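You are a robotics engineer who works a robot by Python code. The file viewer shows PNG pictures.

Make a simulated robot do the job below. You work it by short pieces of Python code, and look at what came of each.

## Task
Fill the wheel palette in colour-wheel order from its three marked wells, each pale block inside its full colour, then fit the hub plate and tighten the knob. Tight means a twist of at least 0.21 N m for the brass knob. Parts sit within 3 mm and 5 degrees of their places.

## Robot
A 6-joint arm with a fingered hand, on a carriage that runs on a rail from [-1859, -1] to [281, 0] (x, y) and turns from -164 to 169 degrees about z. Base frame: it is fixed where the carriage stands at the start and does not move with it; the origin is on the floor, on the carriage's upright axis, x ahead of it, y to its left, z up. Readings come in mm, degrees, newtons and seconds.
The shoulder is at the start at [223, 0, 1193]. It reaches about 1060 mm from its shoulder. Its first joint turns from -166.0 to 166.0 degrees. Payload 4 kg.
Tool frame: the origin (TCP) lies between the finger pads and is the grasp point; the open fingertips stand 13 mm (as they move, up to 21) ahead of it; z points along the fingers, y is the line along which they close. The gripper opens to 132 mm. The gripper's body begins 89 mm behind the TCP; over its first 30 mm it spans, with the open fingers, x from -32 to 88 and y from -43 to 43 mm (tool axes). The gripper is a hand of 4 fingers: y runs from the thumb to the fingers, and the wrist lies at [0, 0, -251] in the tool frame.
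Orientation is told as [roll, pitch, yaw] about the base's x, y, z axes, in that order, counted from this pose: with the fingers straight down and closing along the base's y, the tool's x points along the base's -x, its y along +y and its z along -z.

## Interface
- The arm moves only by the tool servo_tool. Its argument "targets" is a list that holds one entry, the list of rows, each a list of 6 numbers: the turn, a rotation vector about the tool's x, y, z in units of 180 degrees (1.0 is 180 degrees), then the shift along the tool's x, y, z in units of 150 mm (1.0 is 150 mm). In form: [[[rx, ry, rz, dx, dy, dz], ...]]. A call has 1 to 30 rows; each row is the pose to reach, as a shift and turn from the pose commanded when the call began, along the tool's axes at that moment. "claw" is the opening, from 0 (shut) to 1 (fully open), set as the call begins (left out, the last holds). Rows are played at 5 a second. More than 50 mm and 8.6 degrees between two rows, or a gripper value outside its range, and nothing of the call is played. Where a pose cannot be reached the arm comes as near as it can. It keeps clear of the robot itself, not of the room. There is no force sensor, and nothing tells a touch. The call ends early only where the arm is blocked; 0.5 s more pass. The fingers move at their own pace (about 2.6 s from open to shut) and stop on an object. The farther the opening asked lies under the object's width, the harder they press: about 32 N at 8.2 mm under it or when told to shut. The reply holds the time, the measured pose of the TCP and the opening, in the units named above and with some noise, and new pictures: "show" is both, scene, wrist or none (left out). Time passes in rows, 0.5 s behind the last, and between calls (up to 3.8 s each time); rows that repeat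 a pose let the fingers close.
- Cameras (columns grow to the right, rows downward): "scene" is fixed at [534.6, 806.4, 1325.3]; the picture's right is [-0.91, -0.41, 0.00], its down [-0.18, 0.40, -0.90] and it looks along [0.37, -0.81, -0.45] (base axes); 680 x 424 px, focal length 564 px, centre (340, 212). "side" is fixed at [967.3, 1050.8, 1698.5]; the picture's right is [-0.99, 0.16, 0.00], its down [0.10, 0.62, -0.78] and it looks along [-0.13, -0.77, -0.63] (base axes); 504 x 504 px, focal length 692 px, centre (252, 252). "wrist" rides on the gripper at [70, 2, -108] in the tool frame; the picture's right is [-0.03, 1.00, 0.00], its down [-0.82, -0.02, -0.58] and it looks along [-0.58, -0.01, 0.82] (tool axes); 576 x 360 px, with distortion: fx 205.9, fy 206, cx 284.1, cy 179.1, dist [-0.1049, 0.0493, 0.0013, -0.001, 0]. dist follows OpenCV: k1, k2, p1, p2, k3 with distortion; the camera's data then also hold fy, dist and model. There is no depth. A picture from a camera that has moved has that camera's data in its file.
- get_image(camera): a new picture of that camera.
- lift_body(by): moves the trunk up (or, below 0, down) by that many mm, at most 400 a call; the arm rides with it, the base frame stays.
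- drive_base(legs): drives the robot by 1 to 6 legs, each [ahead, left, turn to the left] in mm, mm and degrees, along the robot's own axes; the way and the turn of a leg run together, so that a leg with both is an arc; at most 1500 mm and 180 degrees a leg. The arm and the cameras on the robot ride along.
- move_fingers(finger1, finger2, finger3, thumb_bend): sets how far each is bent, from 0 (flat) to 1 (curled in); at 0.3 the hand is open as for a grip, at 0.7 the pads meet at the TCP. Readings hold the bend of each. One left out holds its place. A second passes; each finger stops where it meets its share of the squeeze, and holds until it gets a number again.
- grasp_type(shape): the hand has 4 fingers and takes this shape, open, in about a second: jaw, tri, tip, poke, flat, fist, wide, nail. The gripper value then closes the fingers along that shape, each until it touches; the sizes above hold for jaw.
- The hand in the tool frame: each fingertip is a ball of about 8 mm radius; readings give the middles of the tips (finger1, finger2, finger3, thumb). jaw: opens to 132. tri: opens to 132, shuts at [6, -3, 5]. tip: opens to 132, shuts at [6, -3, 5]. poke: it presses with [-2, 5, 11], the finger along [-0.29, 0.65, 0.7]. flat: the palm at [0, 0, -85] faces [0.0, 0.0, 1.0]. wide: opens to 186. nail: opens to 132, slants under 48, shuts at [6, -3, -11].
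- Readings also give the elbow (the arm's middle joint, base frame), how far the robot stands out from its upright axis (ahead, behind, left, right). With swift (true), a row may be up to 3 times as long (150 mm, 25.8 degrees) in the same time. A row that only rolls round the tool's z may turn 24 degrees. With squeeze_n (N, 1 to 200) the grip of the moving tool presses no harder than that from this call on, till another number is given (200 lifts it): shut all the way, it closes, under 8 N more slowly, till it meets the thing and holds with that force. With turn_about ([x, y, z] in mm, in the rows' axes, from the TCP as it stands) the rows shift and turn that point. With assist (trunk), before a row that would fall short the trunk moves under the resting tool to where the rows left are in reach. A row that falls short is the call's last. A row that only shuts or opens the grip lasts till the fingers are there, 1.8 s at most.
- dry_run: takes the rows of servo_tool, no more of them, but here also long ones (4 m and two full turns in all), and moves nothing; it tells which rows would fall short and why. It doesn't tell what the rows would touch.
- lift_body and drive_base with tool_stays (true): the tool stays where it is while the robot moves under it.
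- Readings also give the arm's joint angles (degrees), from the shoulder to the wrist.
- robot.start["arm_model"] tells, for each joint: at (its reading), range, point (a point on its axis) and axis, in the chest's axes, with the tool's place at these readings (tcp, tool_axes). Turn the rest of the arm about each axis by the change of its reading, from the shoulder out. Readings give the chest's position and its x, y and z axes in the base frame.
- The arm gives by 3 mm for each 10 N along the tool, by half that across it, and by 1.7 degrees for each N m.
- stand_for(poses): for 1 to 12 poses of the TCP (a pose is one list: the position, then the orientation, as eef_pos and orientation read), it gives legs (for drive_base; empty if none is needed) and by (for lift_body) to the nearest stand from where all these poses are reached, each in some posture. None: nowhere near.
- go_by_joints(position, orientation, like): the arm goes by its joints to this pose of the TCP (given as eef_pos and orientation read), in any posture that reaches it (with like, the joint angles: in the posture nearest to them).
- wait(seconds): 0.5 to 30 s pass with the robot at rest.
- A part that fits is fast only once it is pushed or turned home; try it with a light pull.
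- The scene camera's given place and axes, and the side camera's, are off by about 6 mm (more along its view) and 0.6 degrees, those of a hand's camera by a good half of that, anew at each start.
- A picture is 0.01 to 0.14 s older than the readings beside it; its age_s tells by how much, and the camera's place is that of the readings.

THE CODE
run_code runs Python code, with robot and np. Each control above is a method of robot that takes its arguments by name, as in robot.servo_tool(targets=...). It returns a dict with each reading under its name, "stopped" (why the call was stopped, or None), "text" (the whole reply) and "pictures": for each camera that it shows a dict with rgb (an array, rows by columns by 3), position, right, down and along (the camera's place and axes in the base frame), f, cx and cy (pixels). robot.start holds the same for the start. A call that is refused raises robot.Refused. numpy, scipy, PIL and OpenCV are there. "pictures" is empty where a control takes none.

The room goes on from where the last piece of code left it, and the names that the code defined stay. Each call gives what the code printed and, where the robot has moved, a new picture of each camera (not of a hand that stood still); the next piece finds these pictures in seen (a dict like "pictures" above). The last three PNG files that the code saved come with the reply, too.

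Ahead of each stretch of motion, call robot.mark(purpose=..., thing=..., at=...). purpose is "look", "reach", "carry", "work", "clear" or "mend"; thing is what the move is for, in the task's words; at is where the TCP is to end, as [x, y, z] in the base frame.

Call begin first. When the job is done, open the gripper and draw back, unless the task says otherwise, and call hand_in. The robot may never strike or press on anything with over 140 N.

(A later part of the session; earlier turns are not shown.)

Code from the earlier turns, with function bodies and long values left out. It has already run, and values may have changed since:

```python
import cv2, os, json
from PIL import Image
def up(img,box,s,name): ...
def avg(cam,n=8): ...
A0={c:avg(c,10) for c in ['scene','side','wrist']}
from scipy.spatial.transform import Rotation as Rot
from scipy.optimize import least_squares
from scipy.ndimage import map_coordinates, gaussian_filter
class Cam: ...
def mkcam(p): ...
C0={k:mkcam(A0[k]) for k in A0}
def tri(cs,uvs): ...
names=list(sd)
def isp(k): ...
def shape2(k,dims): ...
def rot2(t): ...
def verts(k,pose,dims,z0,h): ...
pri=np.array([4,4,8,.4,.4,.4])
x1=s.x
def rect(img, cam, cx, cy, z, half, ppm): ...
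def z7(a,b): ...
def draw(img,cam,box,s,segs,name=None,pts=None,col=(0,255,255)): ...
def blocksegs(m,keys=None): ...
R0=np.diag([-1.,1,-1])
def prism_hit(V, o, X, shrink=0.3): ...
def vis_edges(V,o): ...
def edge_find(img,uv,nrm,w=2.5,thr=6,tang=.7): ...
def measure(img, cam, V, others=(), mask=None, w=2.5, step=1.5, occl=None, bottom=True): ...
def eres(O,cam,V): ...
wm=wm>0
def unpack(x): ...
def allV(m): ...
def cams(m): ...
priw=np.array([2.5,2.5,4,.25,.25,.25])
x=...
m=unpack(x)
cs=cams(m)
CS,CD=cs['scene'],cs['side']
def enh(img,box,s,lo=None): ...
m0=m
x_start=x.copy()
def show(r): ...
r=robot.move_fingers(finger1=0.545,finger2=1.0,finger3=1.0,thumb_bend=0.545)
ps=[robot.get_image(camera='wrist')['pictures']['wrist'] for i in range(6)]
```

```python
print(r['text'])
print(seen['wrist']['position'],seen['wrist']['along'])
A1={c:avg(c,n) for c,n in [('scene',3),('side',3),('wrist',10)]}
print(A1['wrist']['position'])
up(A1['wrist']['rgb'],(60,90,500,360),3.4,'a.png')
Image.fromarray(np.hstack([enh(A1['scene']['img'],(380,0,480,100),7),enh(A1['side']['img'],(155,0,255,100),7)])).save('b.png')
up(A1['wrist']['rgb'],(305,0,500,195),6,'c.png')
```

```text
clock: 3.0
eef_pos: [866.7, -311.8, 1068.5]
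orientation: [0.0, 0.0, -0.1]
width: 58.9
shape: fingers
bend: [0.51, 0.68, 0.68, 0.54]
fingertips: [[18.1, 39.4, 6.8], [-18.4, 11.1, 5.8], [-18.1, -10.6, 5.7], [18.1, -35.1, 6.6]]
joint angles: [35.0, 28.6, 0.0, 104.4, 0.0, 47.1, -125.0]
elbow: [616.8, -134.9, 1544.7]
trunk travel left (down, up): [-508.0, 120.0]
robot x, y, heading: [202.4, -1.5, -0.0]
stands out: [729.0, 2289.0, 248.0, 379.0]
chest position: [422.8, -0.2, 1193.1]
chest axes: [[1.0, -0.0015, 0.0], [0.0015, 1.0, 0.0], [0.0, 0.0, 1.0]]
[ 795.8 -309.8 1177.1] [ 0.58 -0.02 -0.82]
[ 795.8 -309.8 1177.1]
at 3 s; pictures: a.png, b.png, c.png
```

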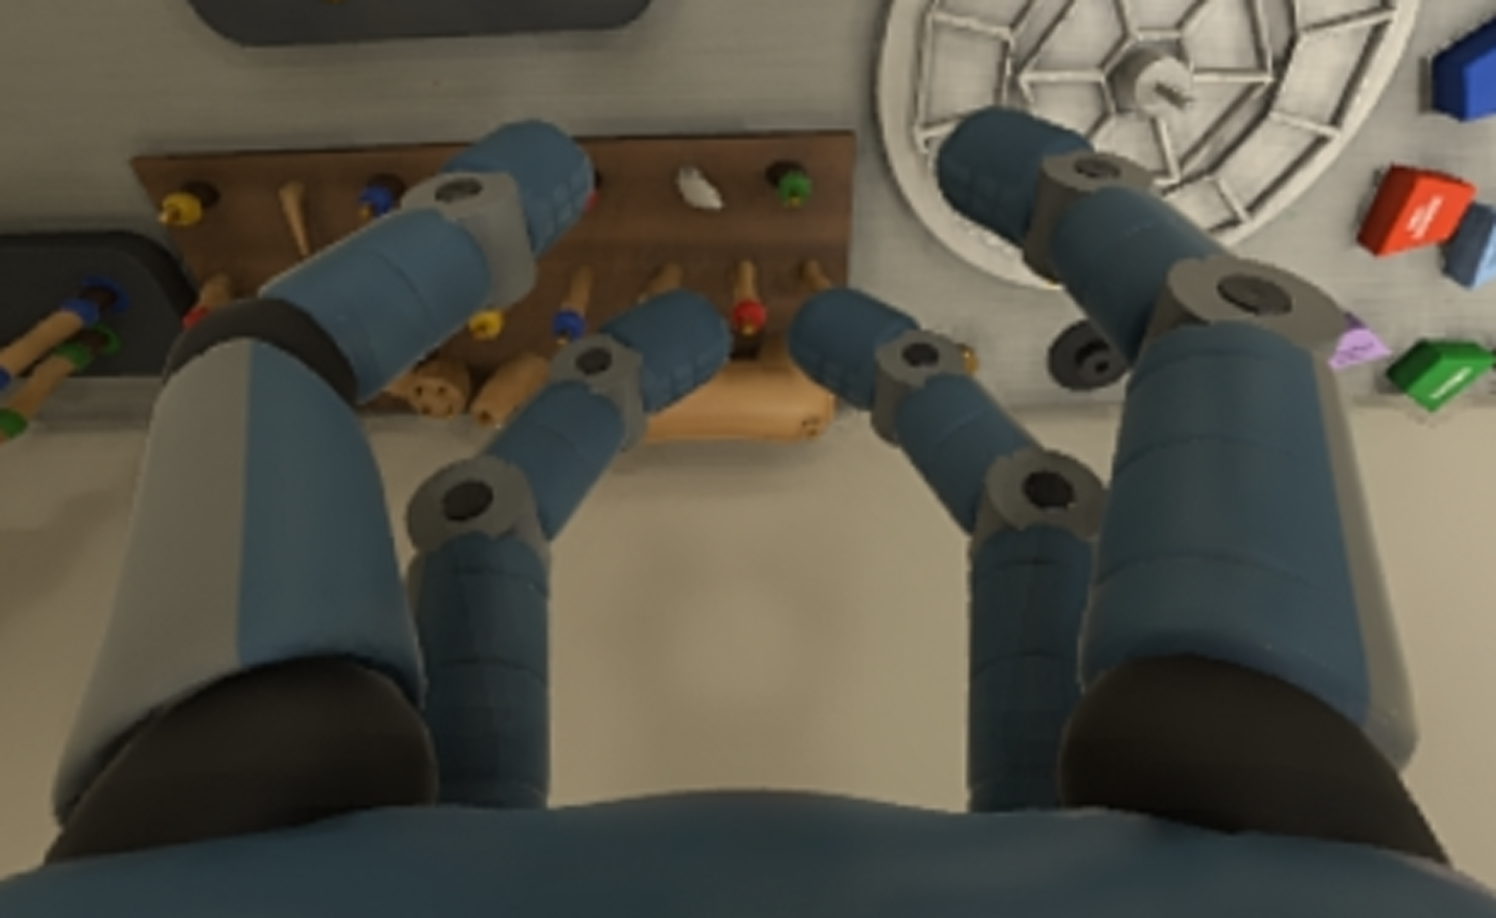

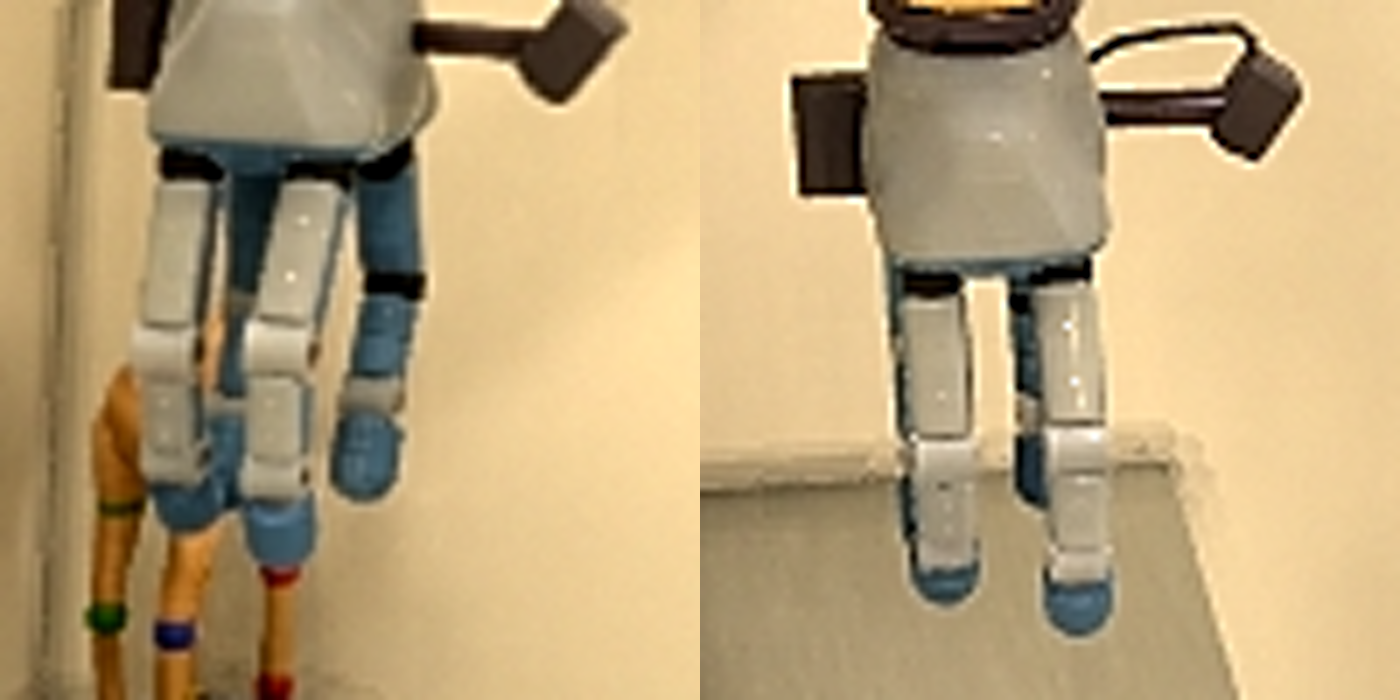

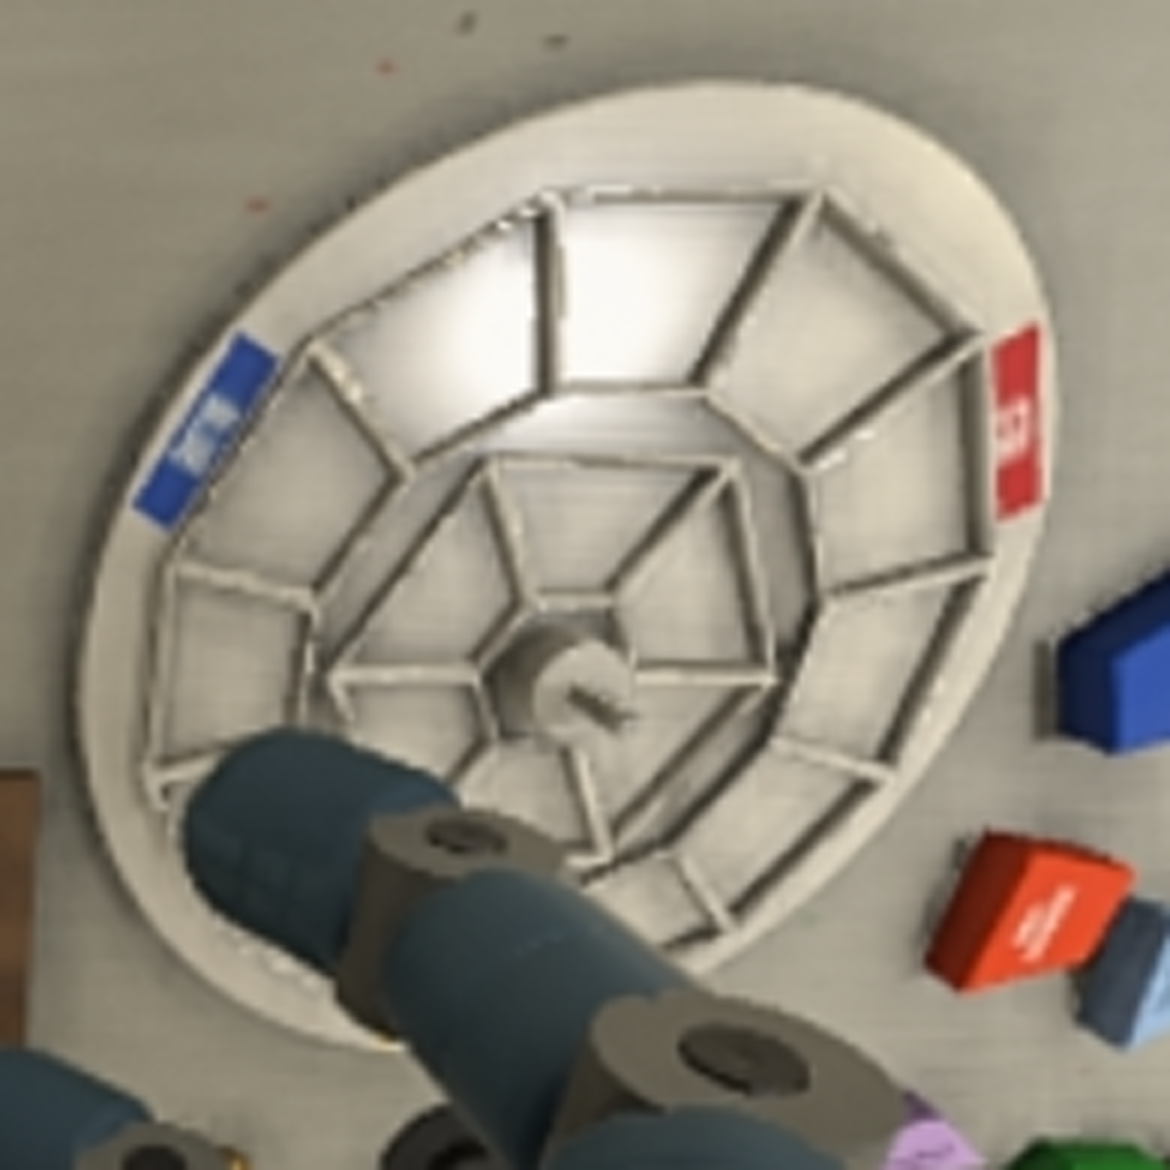

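```python
def RT(yaw,lean=0,toward=180):
    # fingers down with this yaw; the wrist leans by `lean` degrees toward azimuth `toward`
    a=np.radians(toward); ax=np.array([-np.sin(a),np.cos(a),0])
    return Rot.from_rotvec(ax*np.radians(lean)).as_matrix()@Rot.from_euler('z',yaw,degrees=True).as_matrix()@R0
def Rread(o): return Rot.from_euler('xyz',o,degrees=True).as_matrix()@R0
S=dict(p=np.array([865.3,-311.3,1068.3]),R=RT(-0.07),yaw=-0.07)
LOG=[]
def rows_of(path):
    return [[float(v) for v in np.r_[Rot.from_matrix(S['R'].T@R).as_rotvec()/np.pi,S['R'].T@(p-S['p'])/150]] for p,R in path]
def steps(path):
    P=[(S['p'],S['R'])]+list(path)
    return np.array([[np.linalg.norm(b[0]-a[0]),np.degrees(Rot.from_matrix(a[1].T@b[1]).magnitude())] for a,b in zip(P,P[1:])])
def play(path,quiet=False,**kw):
    r=robot.servo_tool(targets=[rows_of(path)],**kw)
    S['p'],S['R']=np.array(path[-1][0],float),path[-1][1]
    e=np.array(r['eef_pos'])-S['p']; eo=np.degrees(Rot.from_matrix(Rread(r['orientation'])@S['R'].T).as_rotvec())
    LOG.append((S['p'].copy(),S['R'].copy(),{k:v for k,v in r.items() if k!='pictures'}))
    if not quiet or r['stopped']: print('t',r['clock'],'rows',len(path),'stop',r['stopped'],'cmd',S['p'],'err',e,eo,'j',r['joint angles'],'tips',r['fingertips'],r['bend'],r['width'])
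    return r
def ease(n,k=2.):
    # trapezoid speed profile over n rows
    i=np.arange(n)+.5; v=np.minimum(1,np.minimum(i,n-i)/k+.1); return np.cumsum(v)/v.sum()
def line(p1,R1,n,k=2.):
    rv=Rot.from_matrix(R1@S['R'].T).as_rotvec()
    return [(S['p']+(np.array(p1)-S['p'])*s,Rot.from_rotvec(rv*s).as_matrix()@S['R']) for s in ease(n,k)]
VW=[]
def wview(tag,n=6):
    q=avg('wrist',n); q['tag']=tag; q['cmd']=(S['p'].copy(),S['R'].copy()); q['cam']=mkcam(q); q['read']=LOG[-1][2] if LOG else None; VW.append(q)
    c=q['cam']; print('cam in cmd tool',S['R'].T@(c.pos-S['p']),np.degrees(Rot.from_matrix((S['R'].T@c.R)@(R0.T@C0['wrist'].R).T).as_rotvec()))
    return q
path=line([880,-90,950],RT(-35),8); print(steps(path).max(0)); print(robot.dry_run(targets=[rows_of(path)])['text'])
robot.mark(purpose='reach',thing='red block',at=[883,301,826])
r=play(path); S['yaw']=-35
q=wview('pal1',10)
up(q['rgb'],(0,0,576,360),2.7,'a.png')
```

```text
[39.28  5.46]
every row is in reach
fingertips at the last pose, as now bent (base frame): [[887.0, -48.0, 943.0], [901.0, -91.0, 944.0], [888.0, -109.0, 944.0], [845.0, -108.0, 944.0]]
t 5.9 rows 8 stop None cmd [880. -90. 950.] err [-2.2  0.2 -2.3] [ 0.08 -0.06  0.1 ] j [11.1, 33.7, 0.0, 121.3, 0.3, 24.9, -66.6] tips [[18.7, 33.3, 5.8], [-17.9, 4.4, 2.9], [-18.5, -4.4, 3.0], [18.1, -35.1, 6.6]] [0.54, 0.72, 0.72, 0.54] 54.1
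cam in cmd tool [  72.43    0.92 -107.3 ] [-0.25 -0.07 -0.15]
at 6 s; pictures: scene, wrist, side, a.png
```

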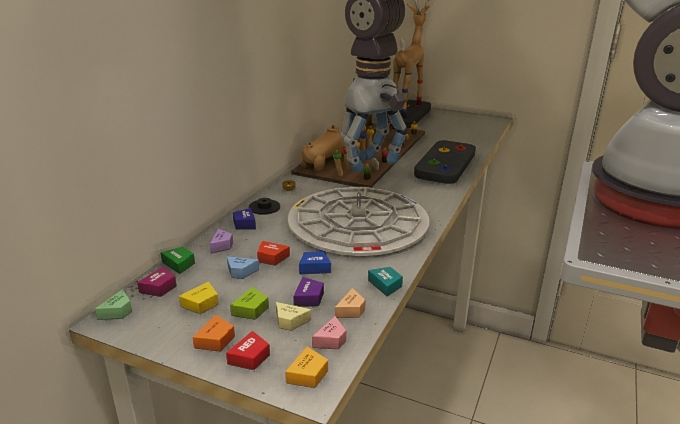

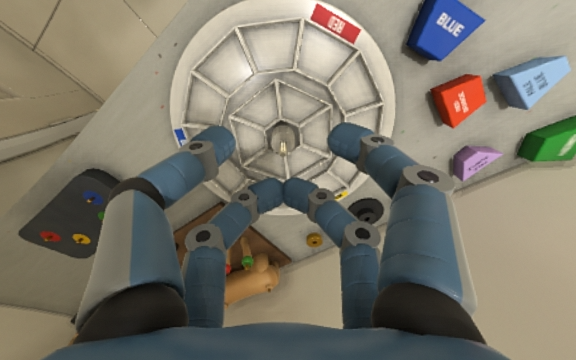

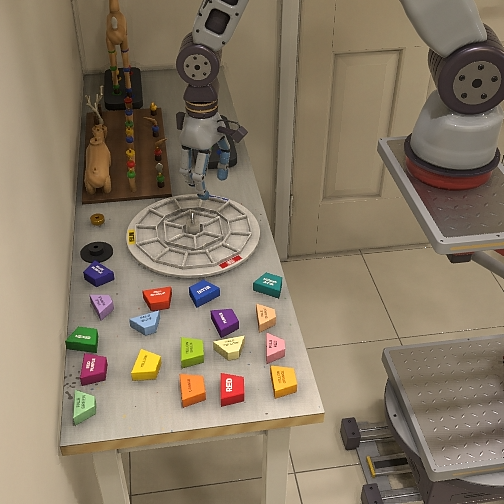

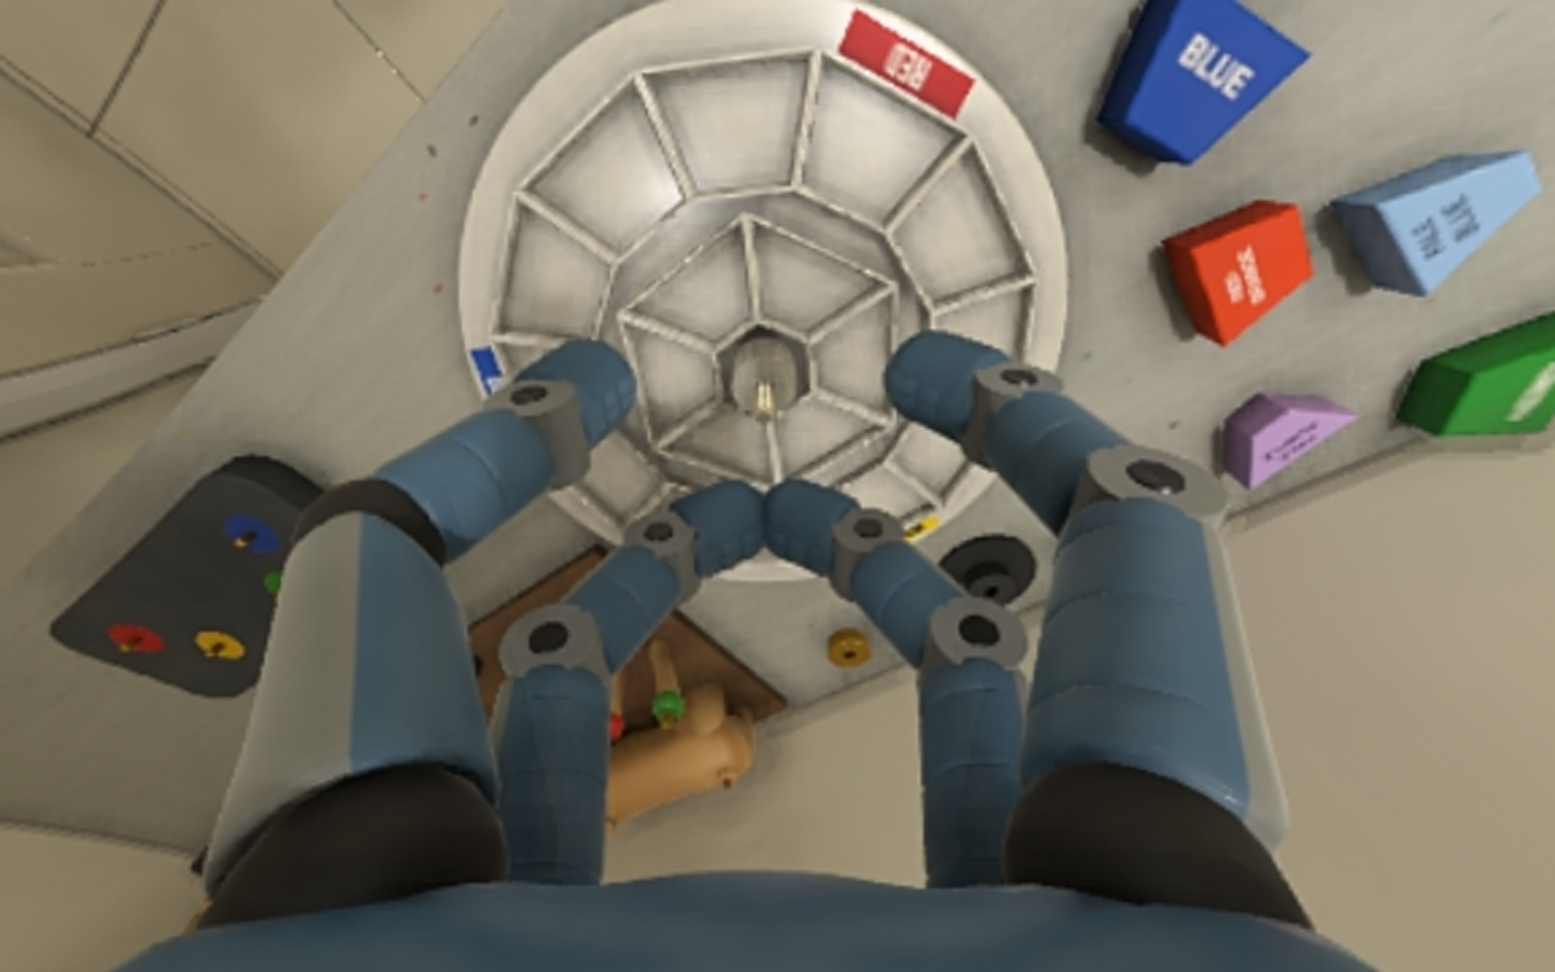

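```python
up(q['rgb'],(165,0,405,170),6.5,'a.png')
up(q['rgb'],(170,110,400,270),6.5,'b.png')
A2={c:avg(c,2) for c in ['scene','side']}
Image.fromarray(np.hstack([enh(A2['scene']['img'],(325,0,425,190),6),enh(A2['side']['img'],(160,20,260,210),6)])).save('c.png')
```

```text
at 6 s; pictures: a.png, b.png, c.png
```

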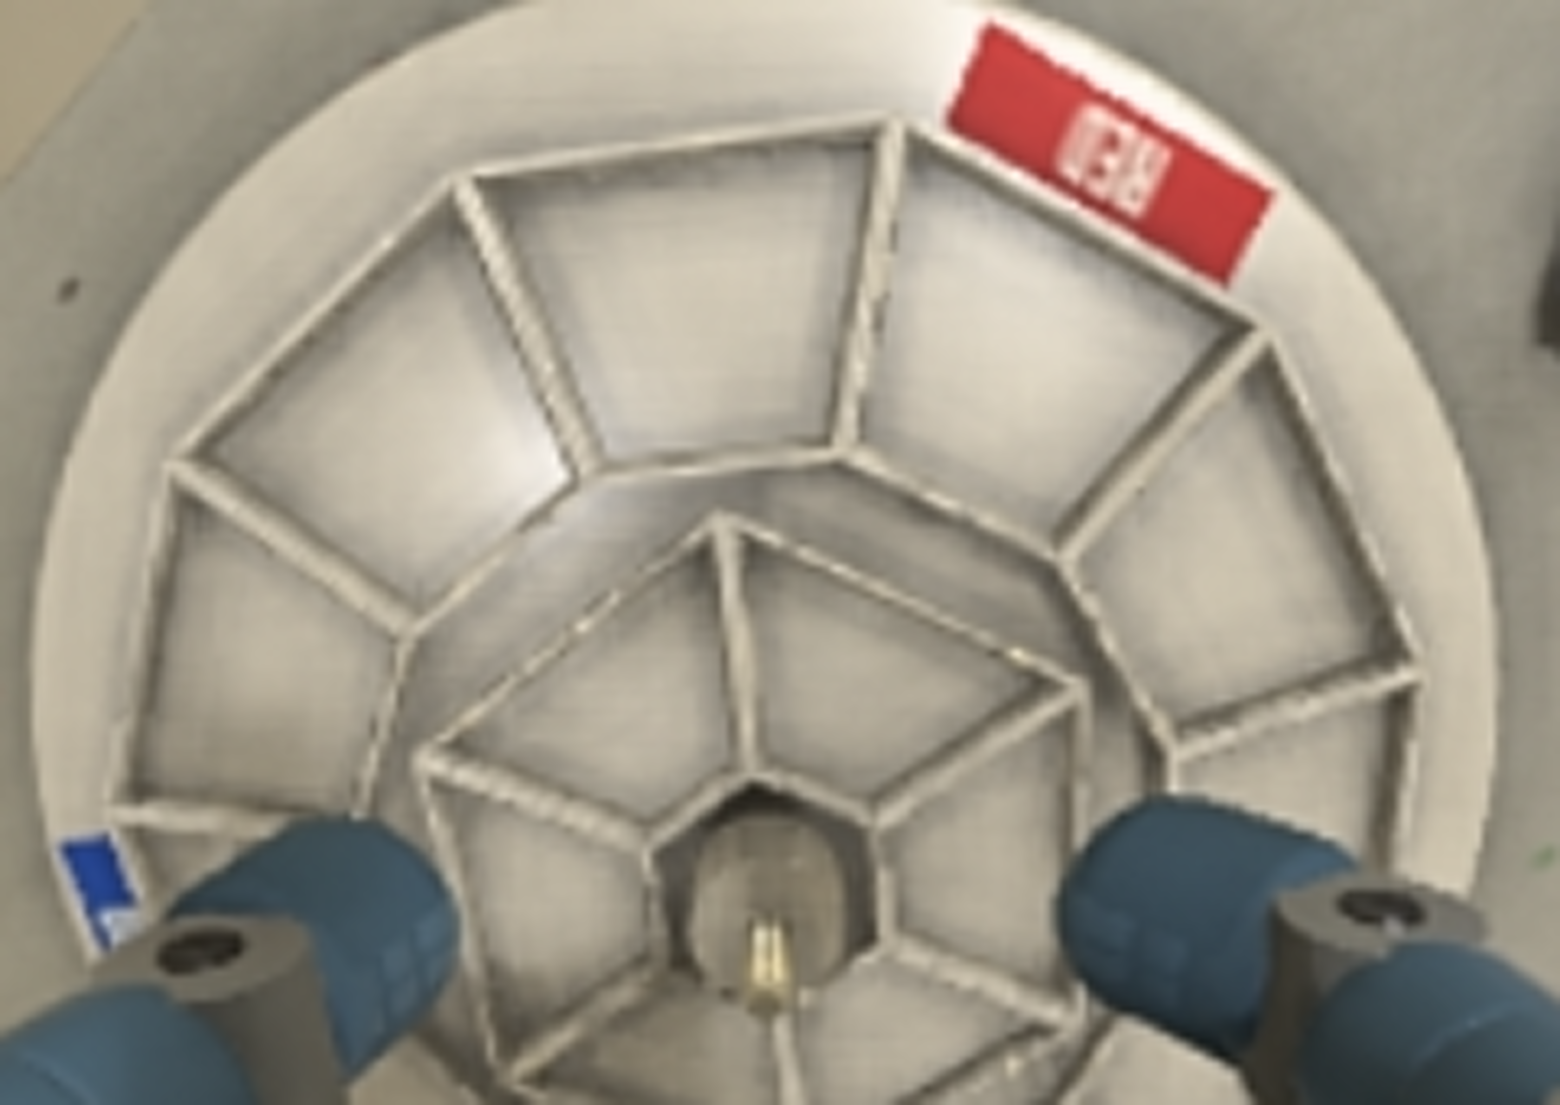

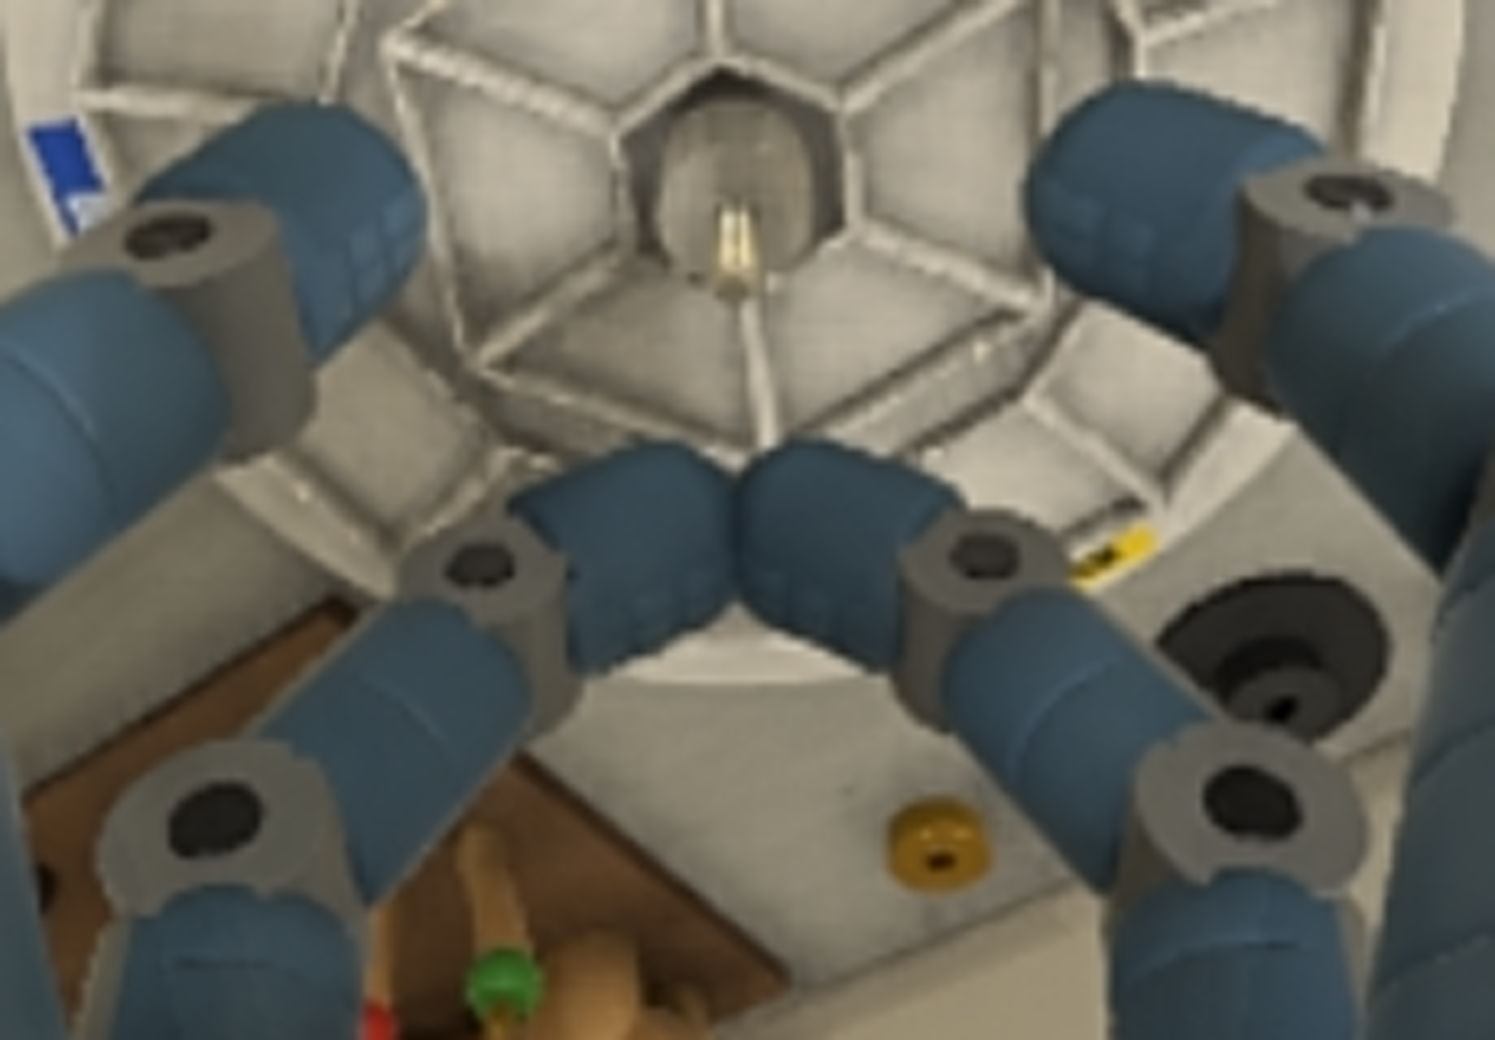

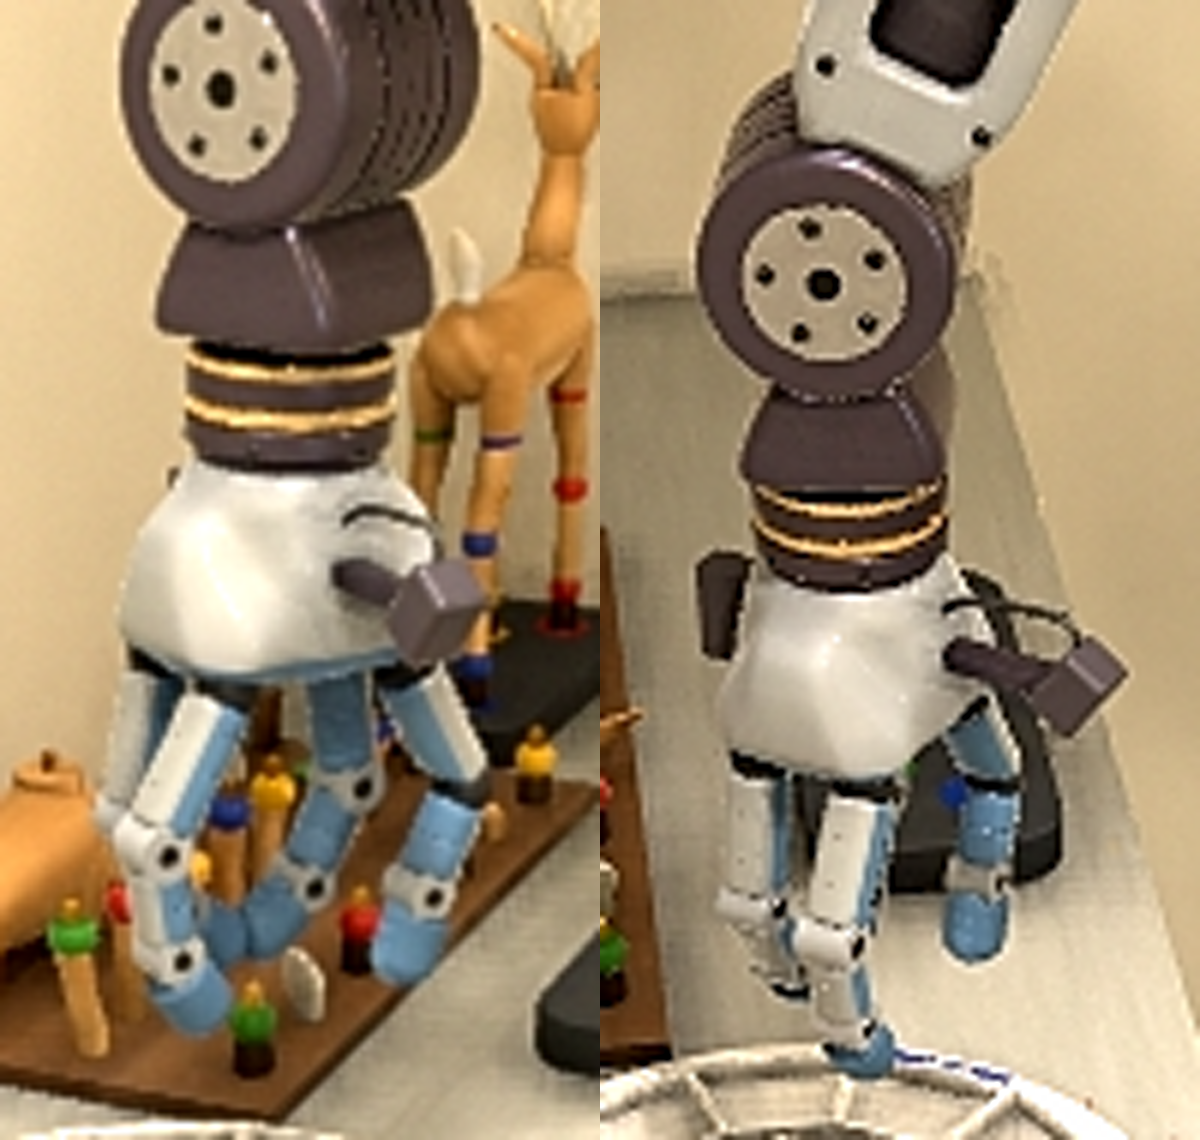

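```python
# wrist camera in tool frame (nominal)
Rcw=R0.T@C0['wrist'].R
CT=Cam([70,1.7,-108.3],Rcw,C0['wrist'].f,C0['wrist'].cx,C0['wrist'].cy,C0['wrist'].fy,C0['wrist'].dist)
def onx(cam,uv,xx):
    d=cam.ray(np.array(uv,float)); return cam.pos+d*((xx-cam.pos[0])/d[0])
def zb(p): return np.array(p)/6.5+[170,110]-.5
for nm,p,xx in [('th dip',(168,237),28),('f1 dip',(1349,192),28),('f3 dip',(480,565),-8),('f2 dip',(985,555),-8),('f3 pip',(215,820),-8),('f2 pip',(1251,802),-8),('meet',(737,520),-18),('th in',(427,215),18),('f1 in',(1026,195),18)]:
    print(nm,onx(CT,zb(p),xx))
print('f1 pip',onx(CT,np.array([1156,476])/2.7-.5,28))
print('open: f1 pip',onx(CT,np.array([1112,452])/2.5-.5,28),'dip',onx(CT,np.array([1060,358])/2.5-.5,28),onx(CT,np.array([345,372])/2.5-.5,28))
print('mid: f2 pip',onx(CT,np.array([1048,489])/3.4+[60,90]-.5,-8),'dip',onx(CT,np.array([920,355])/3.4+[60,90]-.5,-8))
# rectify finger images on planes x=18 and x=-18
def rectx(img,cam,xx,yr,zr,ppm):
    ys=np.arange(yr[0],yr[1],1/ppm); zs=np.arange(zr[0],zr[1],1/ppm)
    X=np.stack([np.full((len(zs),len(ys)),xx),ys[None]+0*zs[:,None],zs[:,None]+0*ys[None]],-1); uv=cam.proj(X).astype(np.float32)
    c=cv2.remap(img,uv[...,0],uv[...,1],cv2.INTER_CUBIC)
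    for y in range(int(yr[0]),int(yr[1]),10): cv2.line(c,(int((y-yr[0])*ppm),0),(int((y-yr[0])*ppm),c.shape[0]),(255,255,0) if y else (255,0,0),1)
    for z in range(int(zr[0]),int(zr[1]),10): cv2.line(c,(0,int((z-zr[0])*ppm)),(c.shape[1],int((z-zr[0])*ppm)),(255,255,0) if z else (255,0,0),1)
    return c
Image.fromarray(rectx(q['rgb'],CT,-18,(-70,70),(-80,30),9)).save('a.png')
Image.fromarray(rectx(q['rgb'],CT,18,(-80,80),(-70,40),9)).save('b.png')
```

```text
th dip [ 28.   -42.28 -19.54]
f1 dip [ 28.    46.26 -16.35]
f3 dip [ -8.   -24.58 -14.82]
f2 dip [ -8.    21.44 -14.8 ]
f3 pip [ -8.   -40.02 -44.07]
f2 pip [ -8.    37.12 -43.99]
meet [-18.    -1.49   3.84]
th in [ 18.   -29.07   4.36]
f1 in [18.   26.31  5.63]
f1 pip [ 28.    53.27 -48.56]
open: f1 pip [ 28.    57.74 -51.54] dip [ 28.    67.66 -20.84] [ 28.   -72.17 -19.61]
mid: f2 pip [ -8.    39.84 -44.38] dip [ -8.    26.95 -14.09]
at 6 s; pictures: a.png, b.png
```

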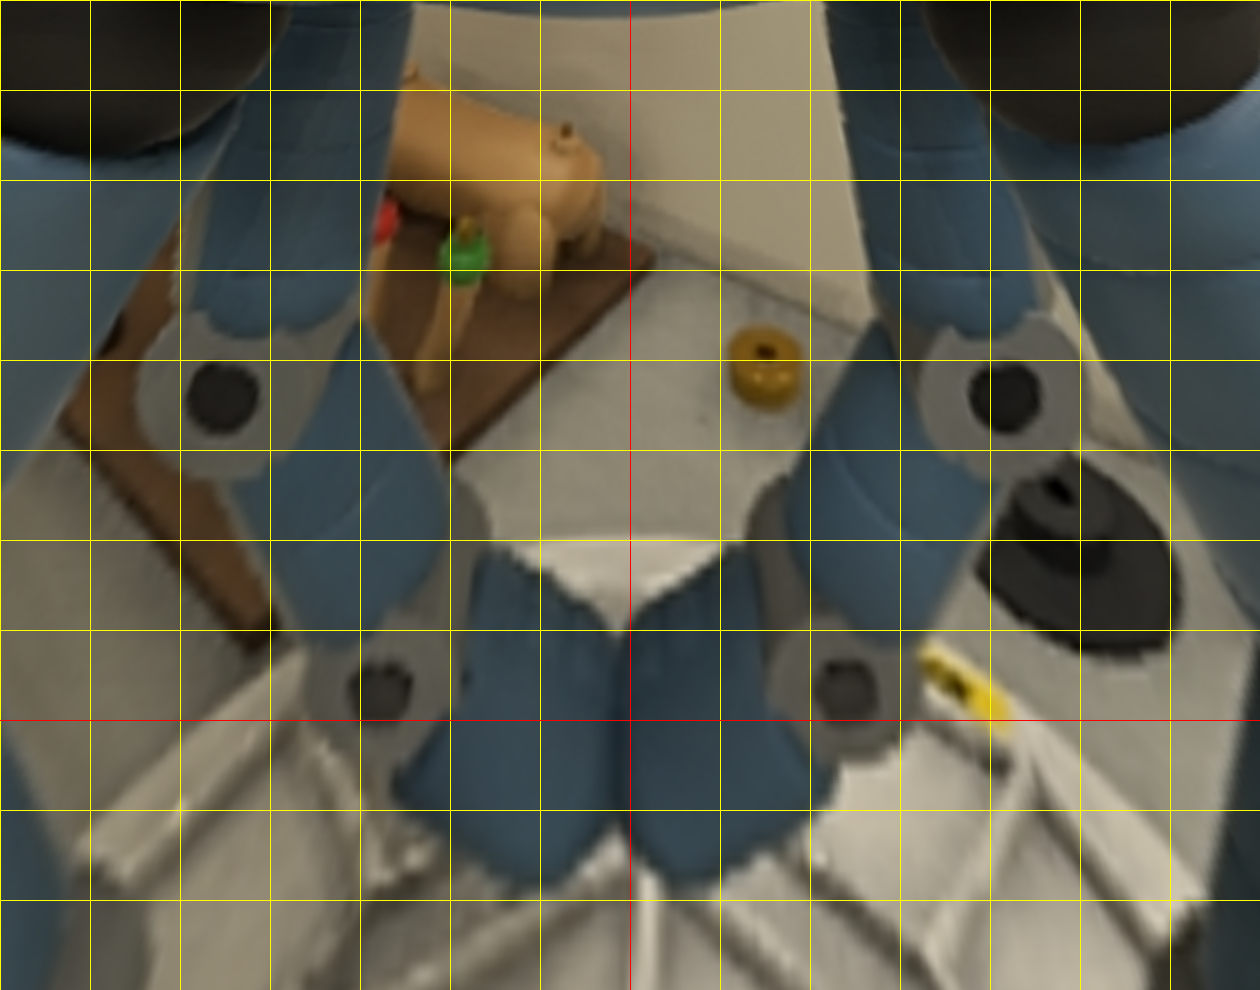

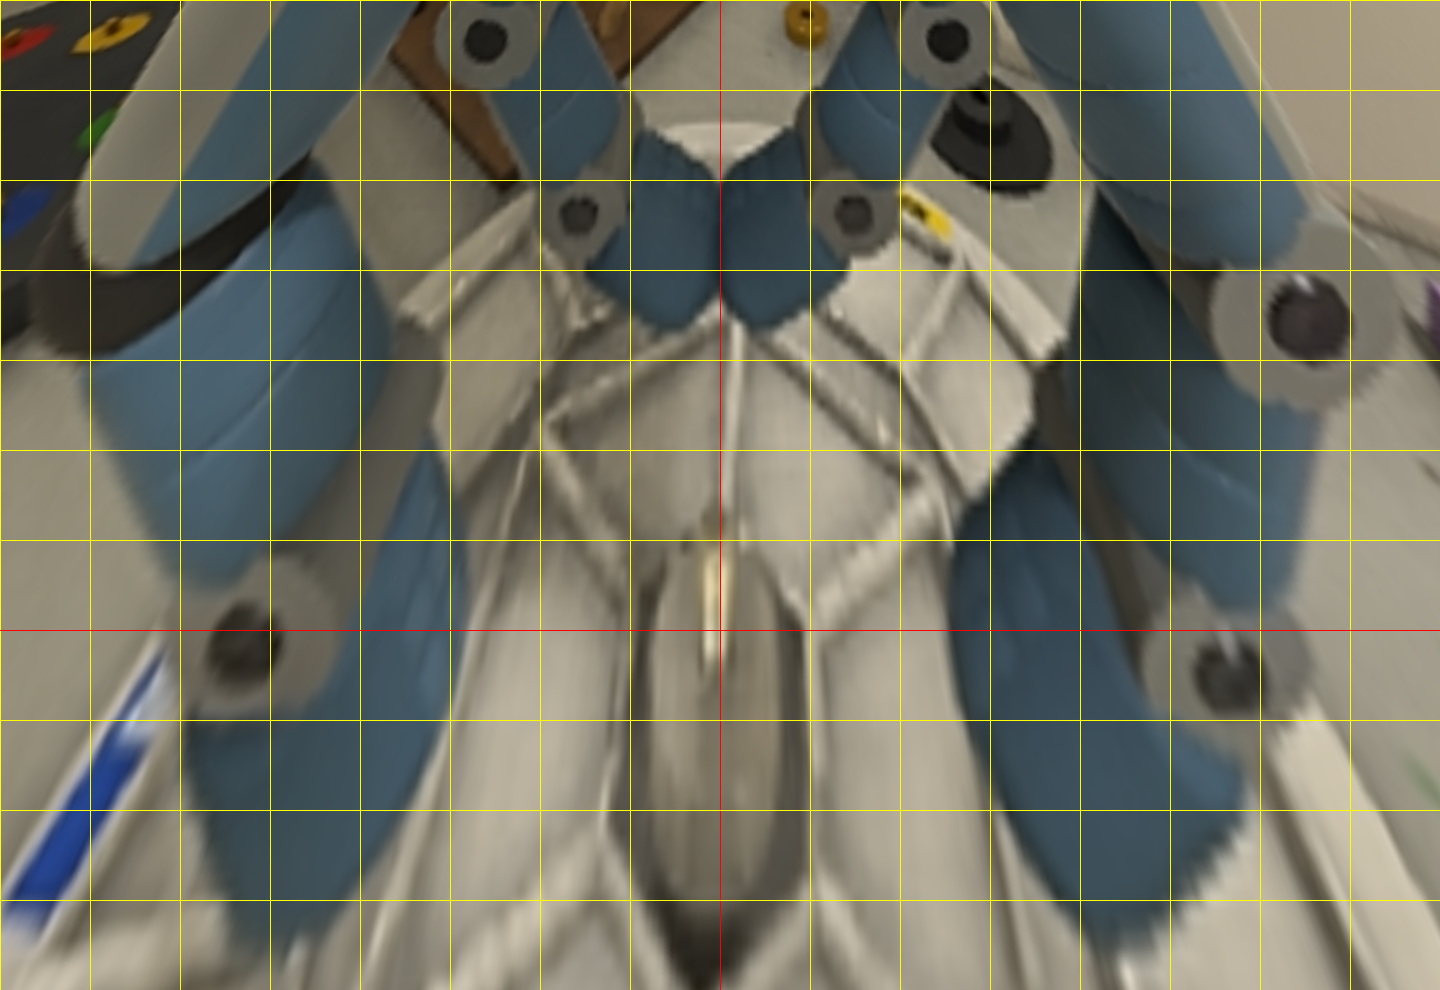

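```python
def handmask(q):
    im=q['img']; r_,g_,b_=im[...,0],im[...,1],im[...,2]
    mk=np.zeros(im.shape[:2],np.uint8)
    tips=np.array(q['read']['fingertips']) if q.get('read') else None
    for t in tips:
        pts=fingerpts(t); 
        for a,b in zip(pts,pts[1:]):
            for s_ in np.linspace(0,1,5):
                c=a+(b-a)*s_; Y=(c-CT.pos)@CT.R
                sp=SPH*[13.5,12,12]+c; uv=CT.proj(sp)
                ok=((sp-CT.pos)@CT.R[:,2])>8
                if ok.sum()>3: cv2.fillConvexPoly(mk,cv2.convexHull(np.clip(uv[ok],-2000,2000).astype(np.int32)),1)
    mk[318:]=1
    return mk>0
SPH=np.array([[np.cos(a)*np.cos(b),np.sin(a)*np.cos(b),np.sin(b)] for a in np.linspace(0,2*np.pi,12,endpoint=False) for b in np.linspace(-1.4,1.4,7)])
def fingerpts(t):
    sg=1 if (t[1]>0) else -1; s_=abs(t[1]); xs=[4.4,12,33.3,74]
    pip=[t[0],sg*np.interp(s_,xs,[38.6,41.5,53,59]),np.interp(s_,xs,[-44,-44.4,-48,-51.5])]
    dip=[t[0],sg*np.interp(s_,xs,[23,28.6,46,70]),np.interp(s_,xs,[-14.8,-14.3,-16.4,-20.3])]
    return np.array([[t[0],sg*33,-88],pip,dip,[t[0],t[1]+sg*1.5,t[2]-2]])
V0=dict(A0['wrist']); V0.update(tag='start',cam=C0['wrist'],read=robot.start)
V1=dict(A1['wrist']); V1.update(tag='drive',cam=mkcam(A1['wrist']),read={'fingertips':[[18.1,39.4,6.8],[-18.4,11.1,5.8],[-18.1,-10.6,5.7],[18.1,-35.1,6.6]]})
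VS=[dict(A0['scene'],tag='scene',cam=C0['scene'],mask=None),dict(A0['side'],tag='side',cam=C0['side'],mask=None),V0,V1,VW[0]]
for v in VS[2:]: v['mask']=handmask(v)
# palette parameters: x,y,yaw,Rd,floor height,label r1,r2,half length
def palpts(pal,z0,kind,t):
    px,py,ph,Rd,hf,l1,l2,lh=pal
    if kind<2:
        return np.c_[px+Rd*np.cos(t),py+Rd*np.sin(t),np.full(len(t),z0+(hf if kind==0 else 0))]
    lab,e=divmod(int(kind)-2,4); C=np.array([[l2,-lh],[l2,lh],[l1,lh],[l1,-lh]])@rot2(ph+120*lab).T+[px,py]
    return np.c_[C[e]+(C[(e+1)%4]-C[e])*t[:,None],np.full(len(t),z0+hf+.1)]
def meas_pts(img,cam,X,X2,mask,w,others=()):
    H,W=img.shape[:2]; Y=(X-cam.pos)@cam.R; uv=cam.proj(X); d=cam.proj(X2)-uv; d/=np.linalg.norm(d,axis=1,keepdims=True); nr=np.stack([-d[:,1],d[:,0]],1)
    ok=(Y[:,2]>20)&(np.abs(Y[:,:2]/Y[:,2:]).max(1)<2)&(uv[:,0]>4)&(uv[:,0]<W-5)&(uv[:,1]>4)&(uv[:,1]<H-5)
    if mask is not None: ok&=~mask[np.clip(uv[:,1].round().astype(int),0,H-1),np.clip(uv[:,0].round().astype(int),0,W-1)]
    for U in others: ok&=~prism_hit(U,cam.pos,X,-1.5)
    o=np.zeros(len(X)); 
    if ok.any():
        oo,kk=edge_find(img,uv[ok],nr[ok],w); o[ok]=oo; ok[np.where(ok)[0][~kk]]=False
    return ok,uv+nr*o[:,None],nr
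def meas_pal(img,cam,pal,z0,mask,w,others=()):
    out=[]; t=np.radians(np.arange(0,360,1.5)); X=palpts(pal,z0,0,t); d=cam.pos-X; f=(d[:,0]*np.cos(t)+d[:,1]*np.sin(t))/np.linalg.norm(d,axis=1)
    L=[(0,t[(f<0)&(d[:,2]/np.linalg.norm(d,axis=1)>.5)],1.),(1,t[f>.3],.4)]
    for lab in range(3):
        a=np.radians(pal[2]+120*lab); c=np.r_[pal[0]+128*np.cos(a),pal[1]+128*np.sin(a),z0+pal[4]]; d=cam.pos-c; ff=(d[0]*np.cos(a)+d[1]*np.sin(a))/d[2]
        for e in range(4):
            if e==2 and ff<-.05: continue
            if ff<-1: continue
            L.append((2+4*lab+e,np.linspace(.1,.9,12) if e%2==0 else (np.linspace(.25,.5,3) if e==1 else np.linspace(.5,.75,3)),1.))
    for kind,tt,wt in L:
        if len(tt)==0: continue
        ok,uv,nr=meas_pts(img,cam,palpts(pal,z0,kind,tt),palpts(pal,z0,kind,tt+.002),mask,w,others)
        if ok.any(): out.append((kind,tt[ok],uv[ok],nr[ok],wt))
    return out
def palres(ob,cam,pal,z0):
    return np.concatenate([((cam.proj(palpts(pal,z0,k,t))-uv)*nr).sum(1)*wt for k,t,uv,nr,wt in ob]) if ob else np.zeros(0)
def palsegs(pal,z0):
    t=np.radians(np.arange(0,361,6)); X=palpts(pal,z0,0,t); Sg=list(zip(X,X[1:]))
    for k in range(2,14): Sg.append(tuple(palpts(pal,z0,k,np.array([0,1.]))))
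    return Sg
pal=np.array([906.5,-113,1,139.5,9,122.5,135.5,22])
cw=x_start[75:81]
for i,v in enumerate(VS[3:]):
    draw(v['rgb'],v['cam'].corr(cw),(150,0,576,240),3.5,blocksegs(m0)+palsegs(pal,m0['z0']),'ab'[i]+'.png')
Image.fromarray((VS[4]['rgb']*(1-.5*VS[4]['mask'][...,None])).astype(np.uint8)).save('c.png')
def vplane(cam,pts): 
    d=cam.ray(np.array(pts,float)); return d[:,:2]/np.linalg.norm(d[:,:2],axis=1,keepdims=True)
da=vplane(CS,[np.array([238,20])/6+[350,0]-.5,np.array([230,170])/6+[350,0]-.5,np.array([215,590])/6+[350,0]-.5]); db=vplane(CD,[np.array([190,10])/6+[40,0]-.5,np.array([228,230])/6+[40,0]-.5,np.array([260,430])/6+[40,0]-.5])
for a,b in zip(da,db):
    t=np.linalg.solve(np.c_[a,-b],CD.pos[:2]-CS.pos[:2]); print('corner',CS.pos[:2]+a*t[0])
print(tri([CS,CD],[np.array([220,612])/6+[350,0]-.5,np.array([264,450])/6+[40,0]-.5]))
```

```text
corner [1157.93 -943.73]
corner [1155.77 -935.73]
corner [1156.35 -943.76]
(array([1156.46, -952.96,  798.87]), [np.float64(0.20449124817203482), np.float64(0.22772134410165712)])
at 6 s; pictures: a.png, b.png, c.png
```

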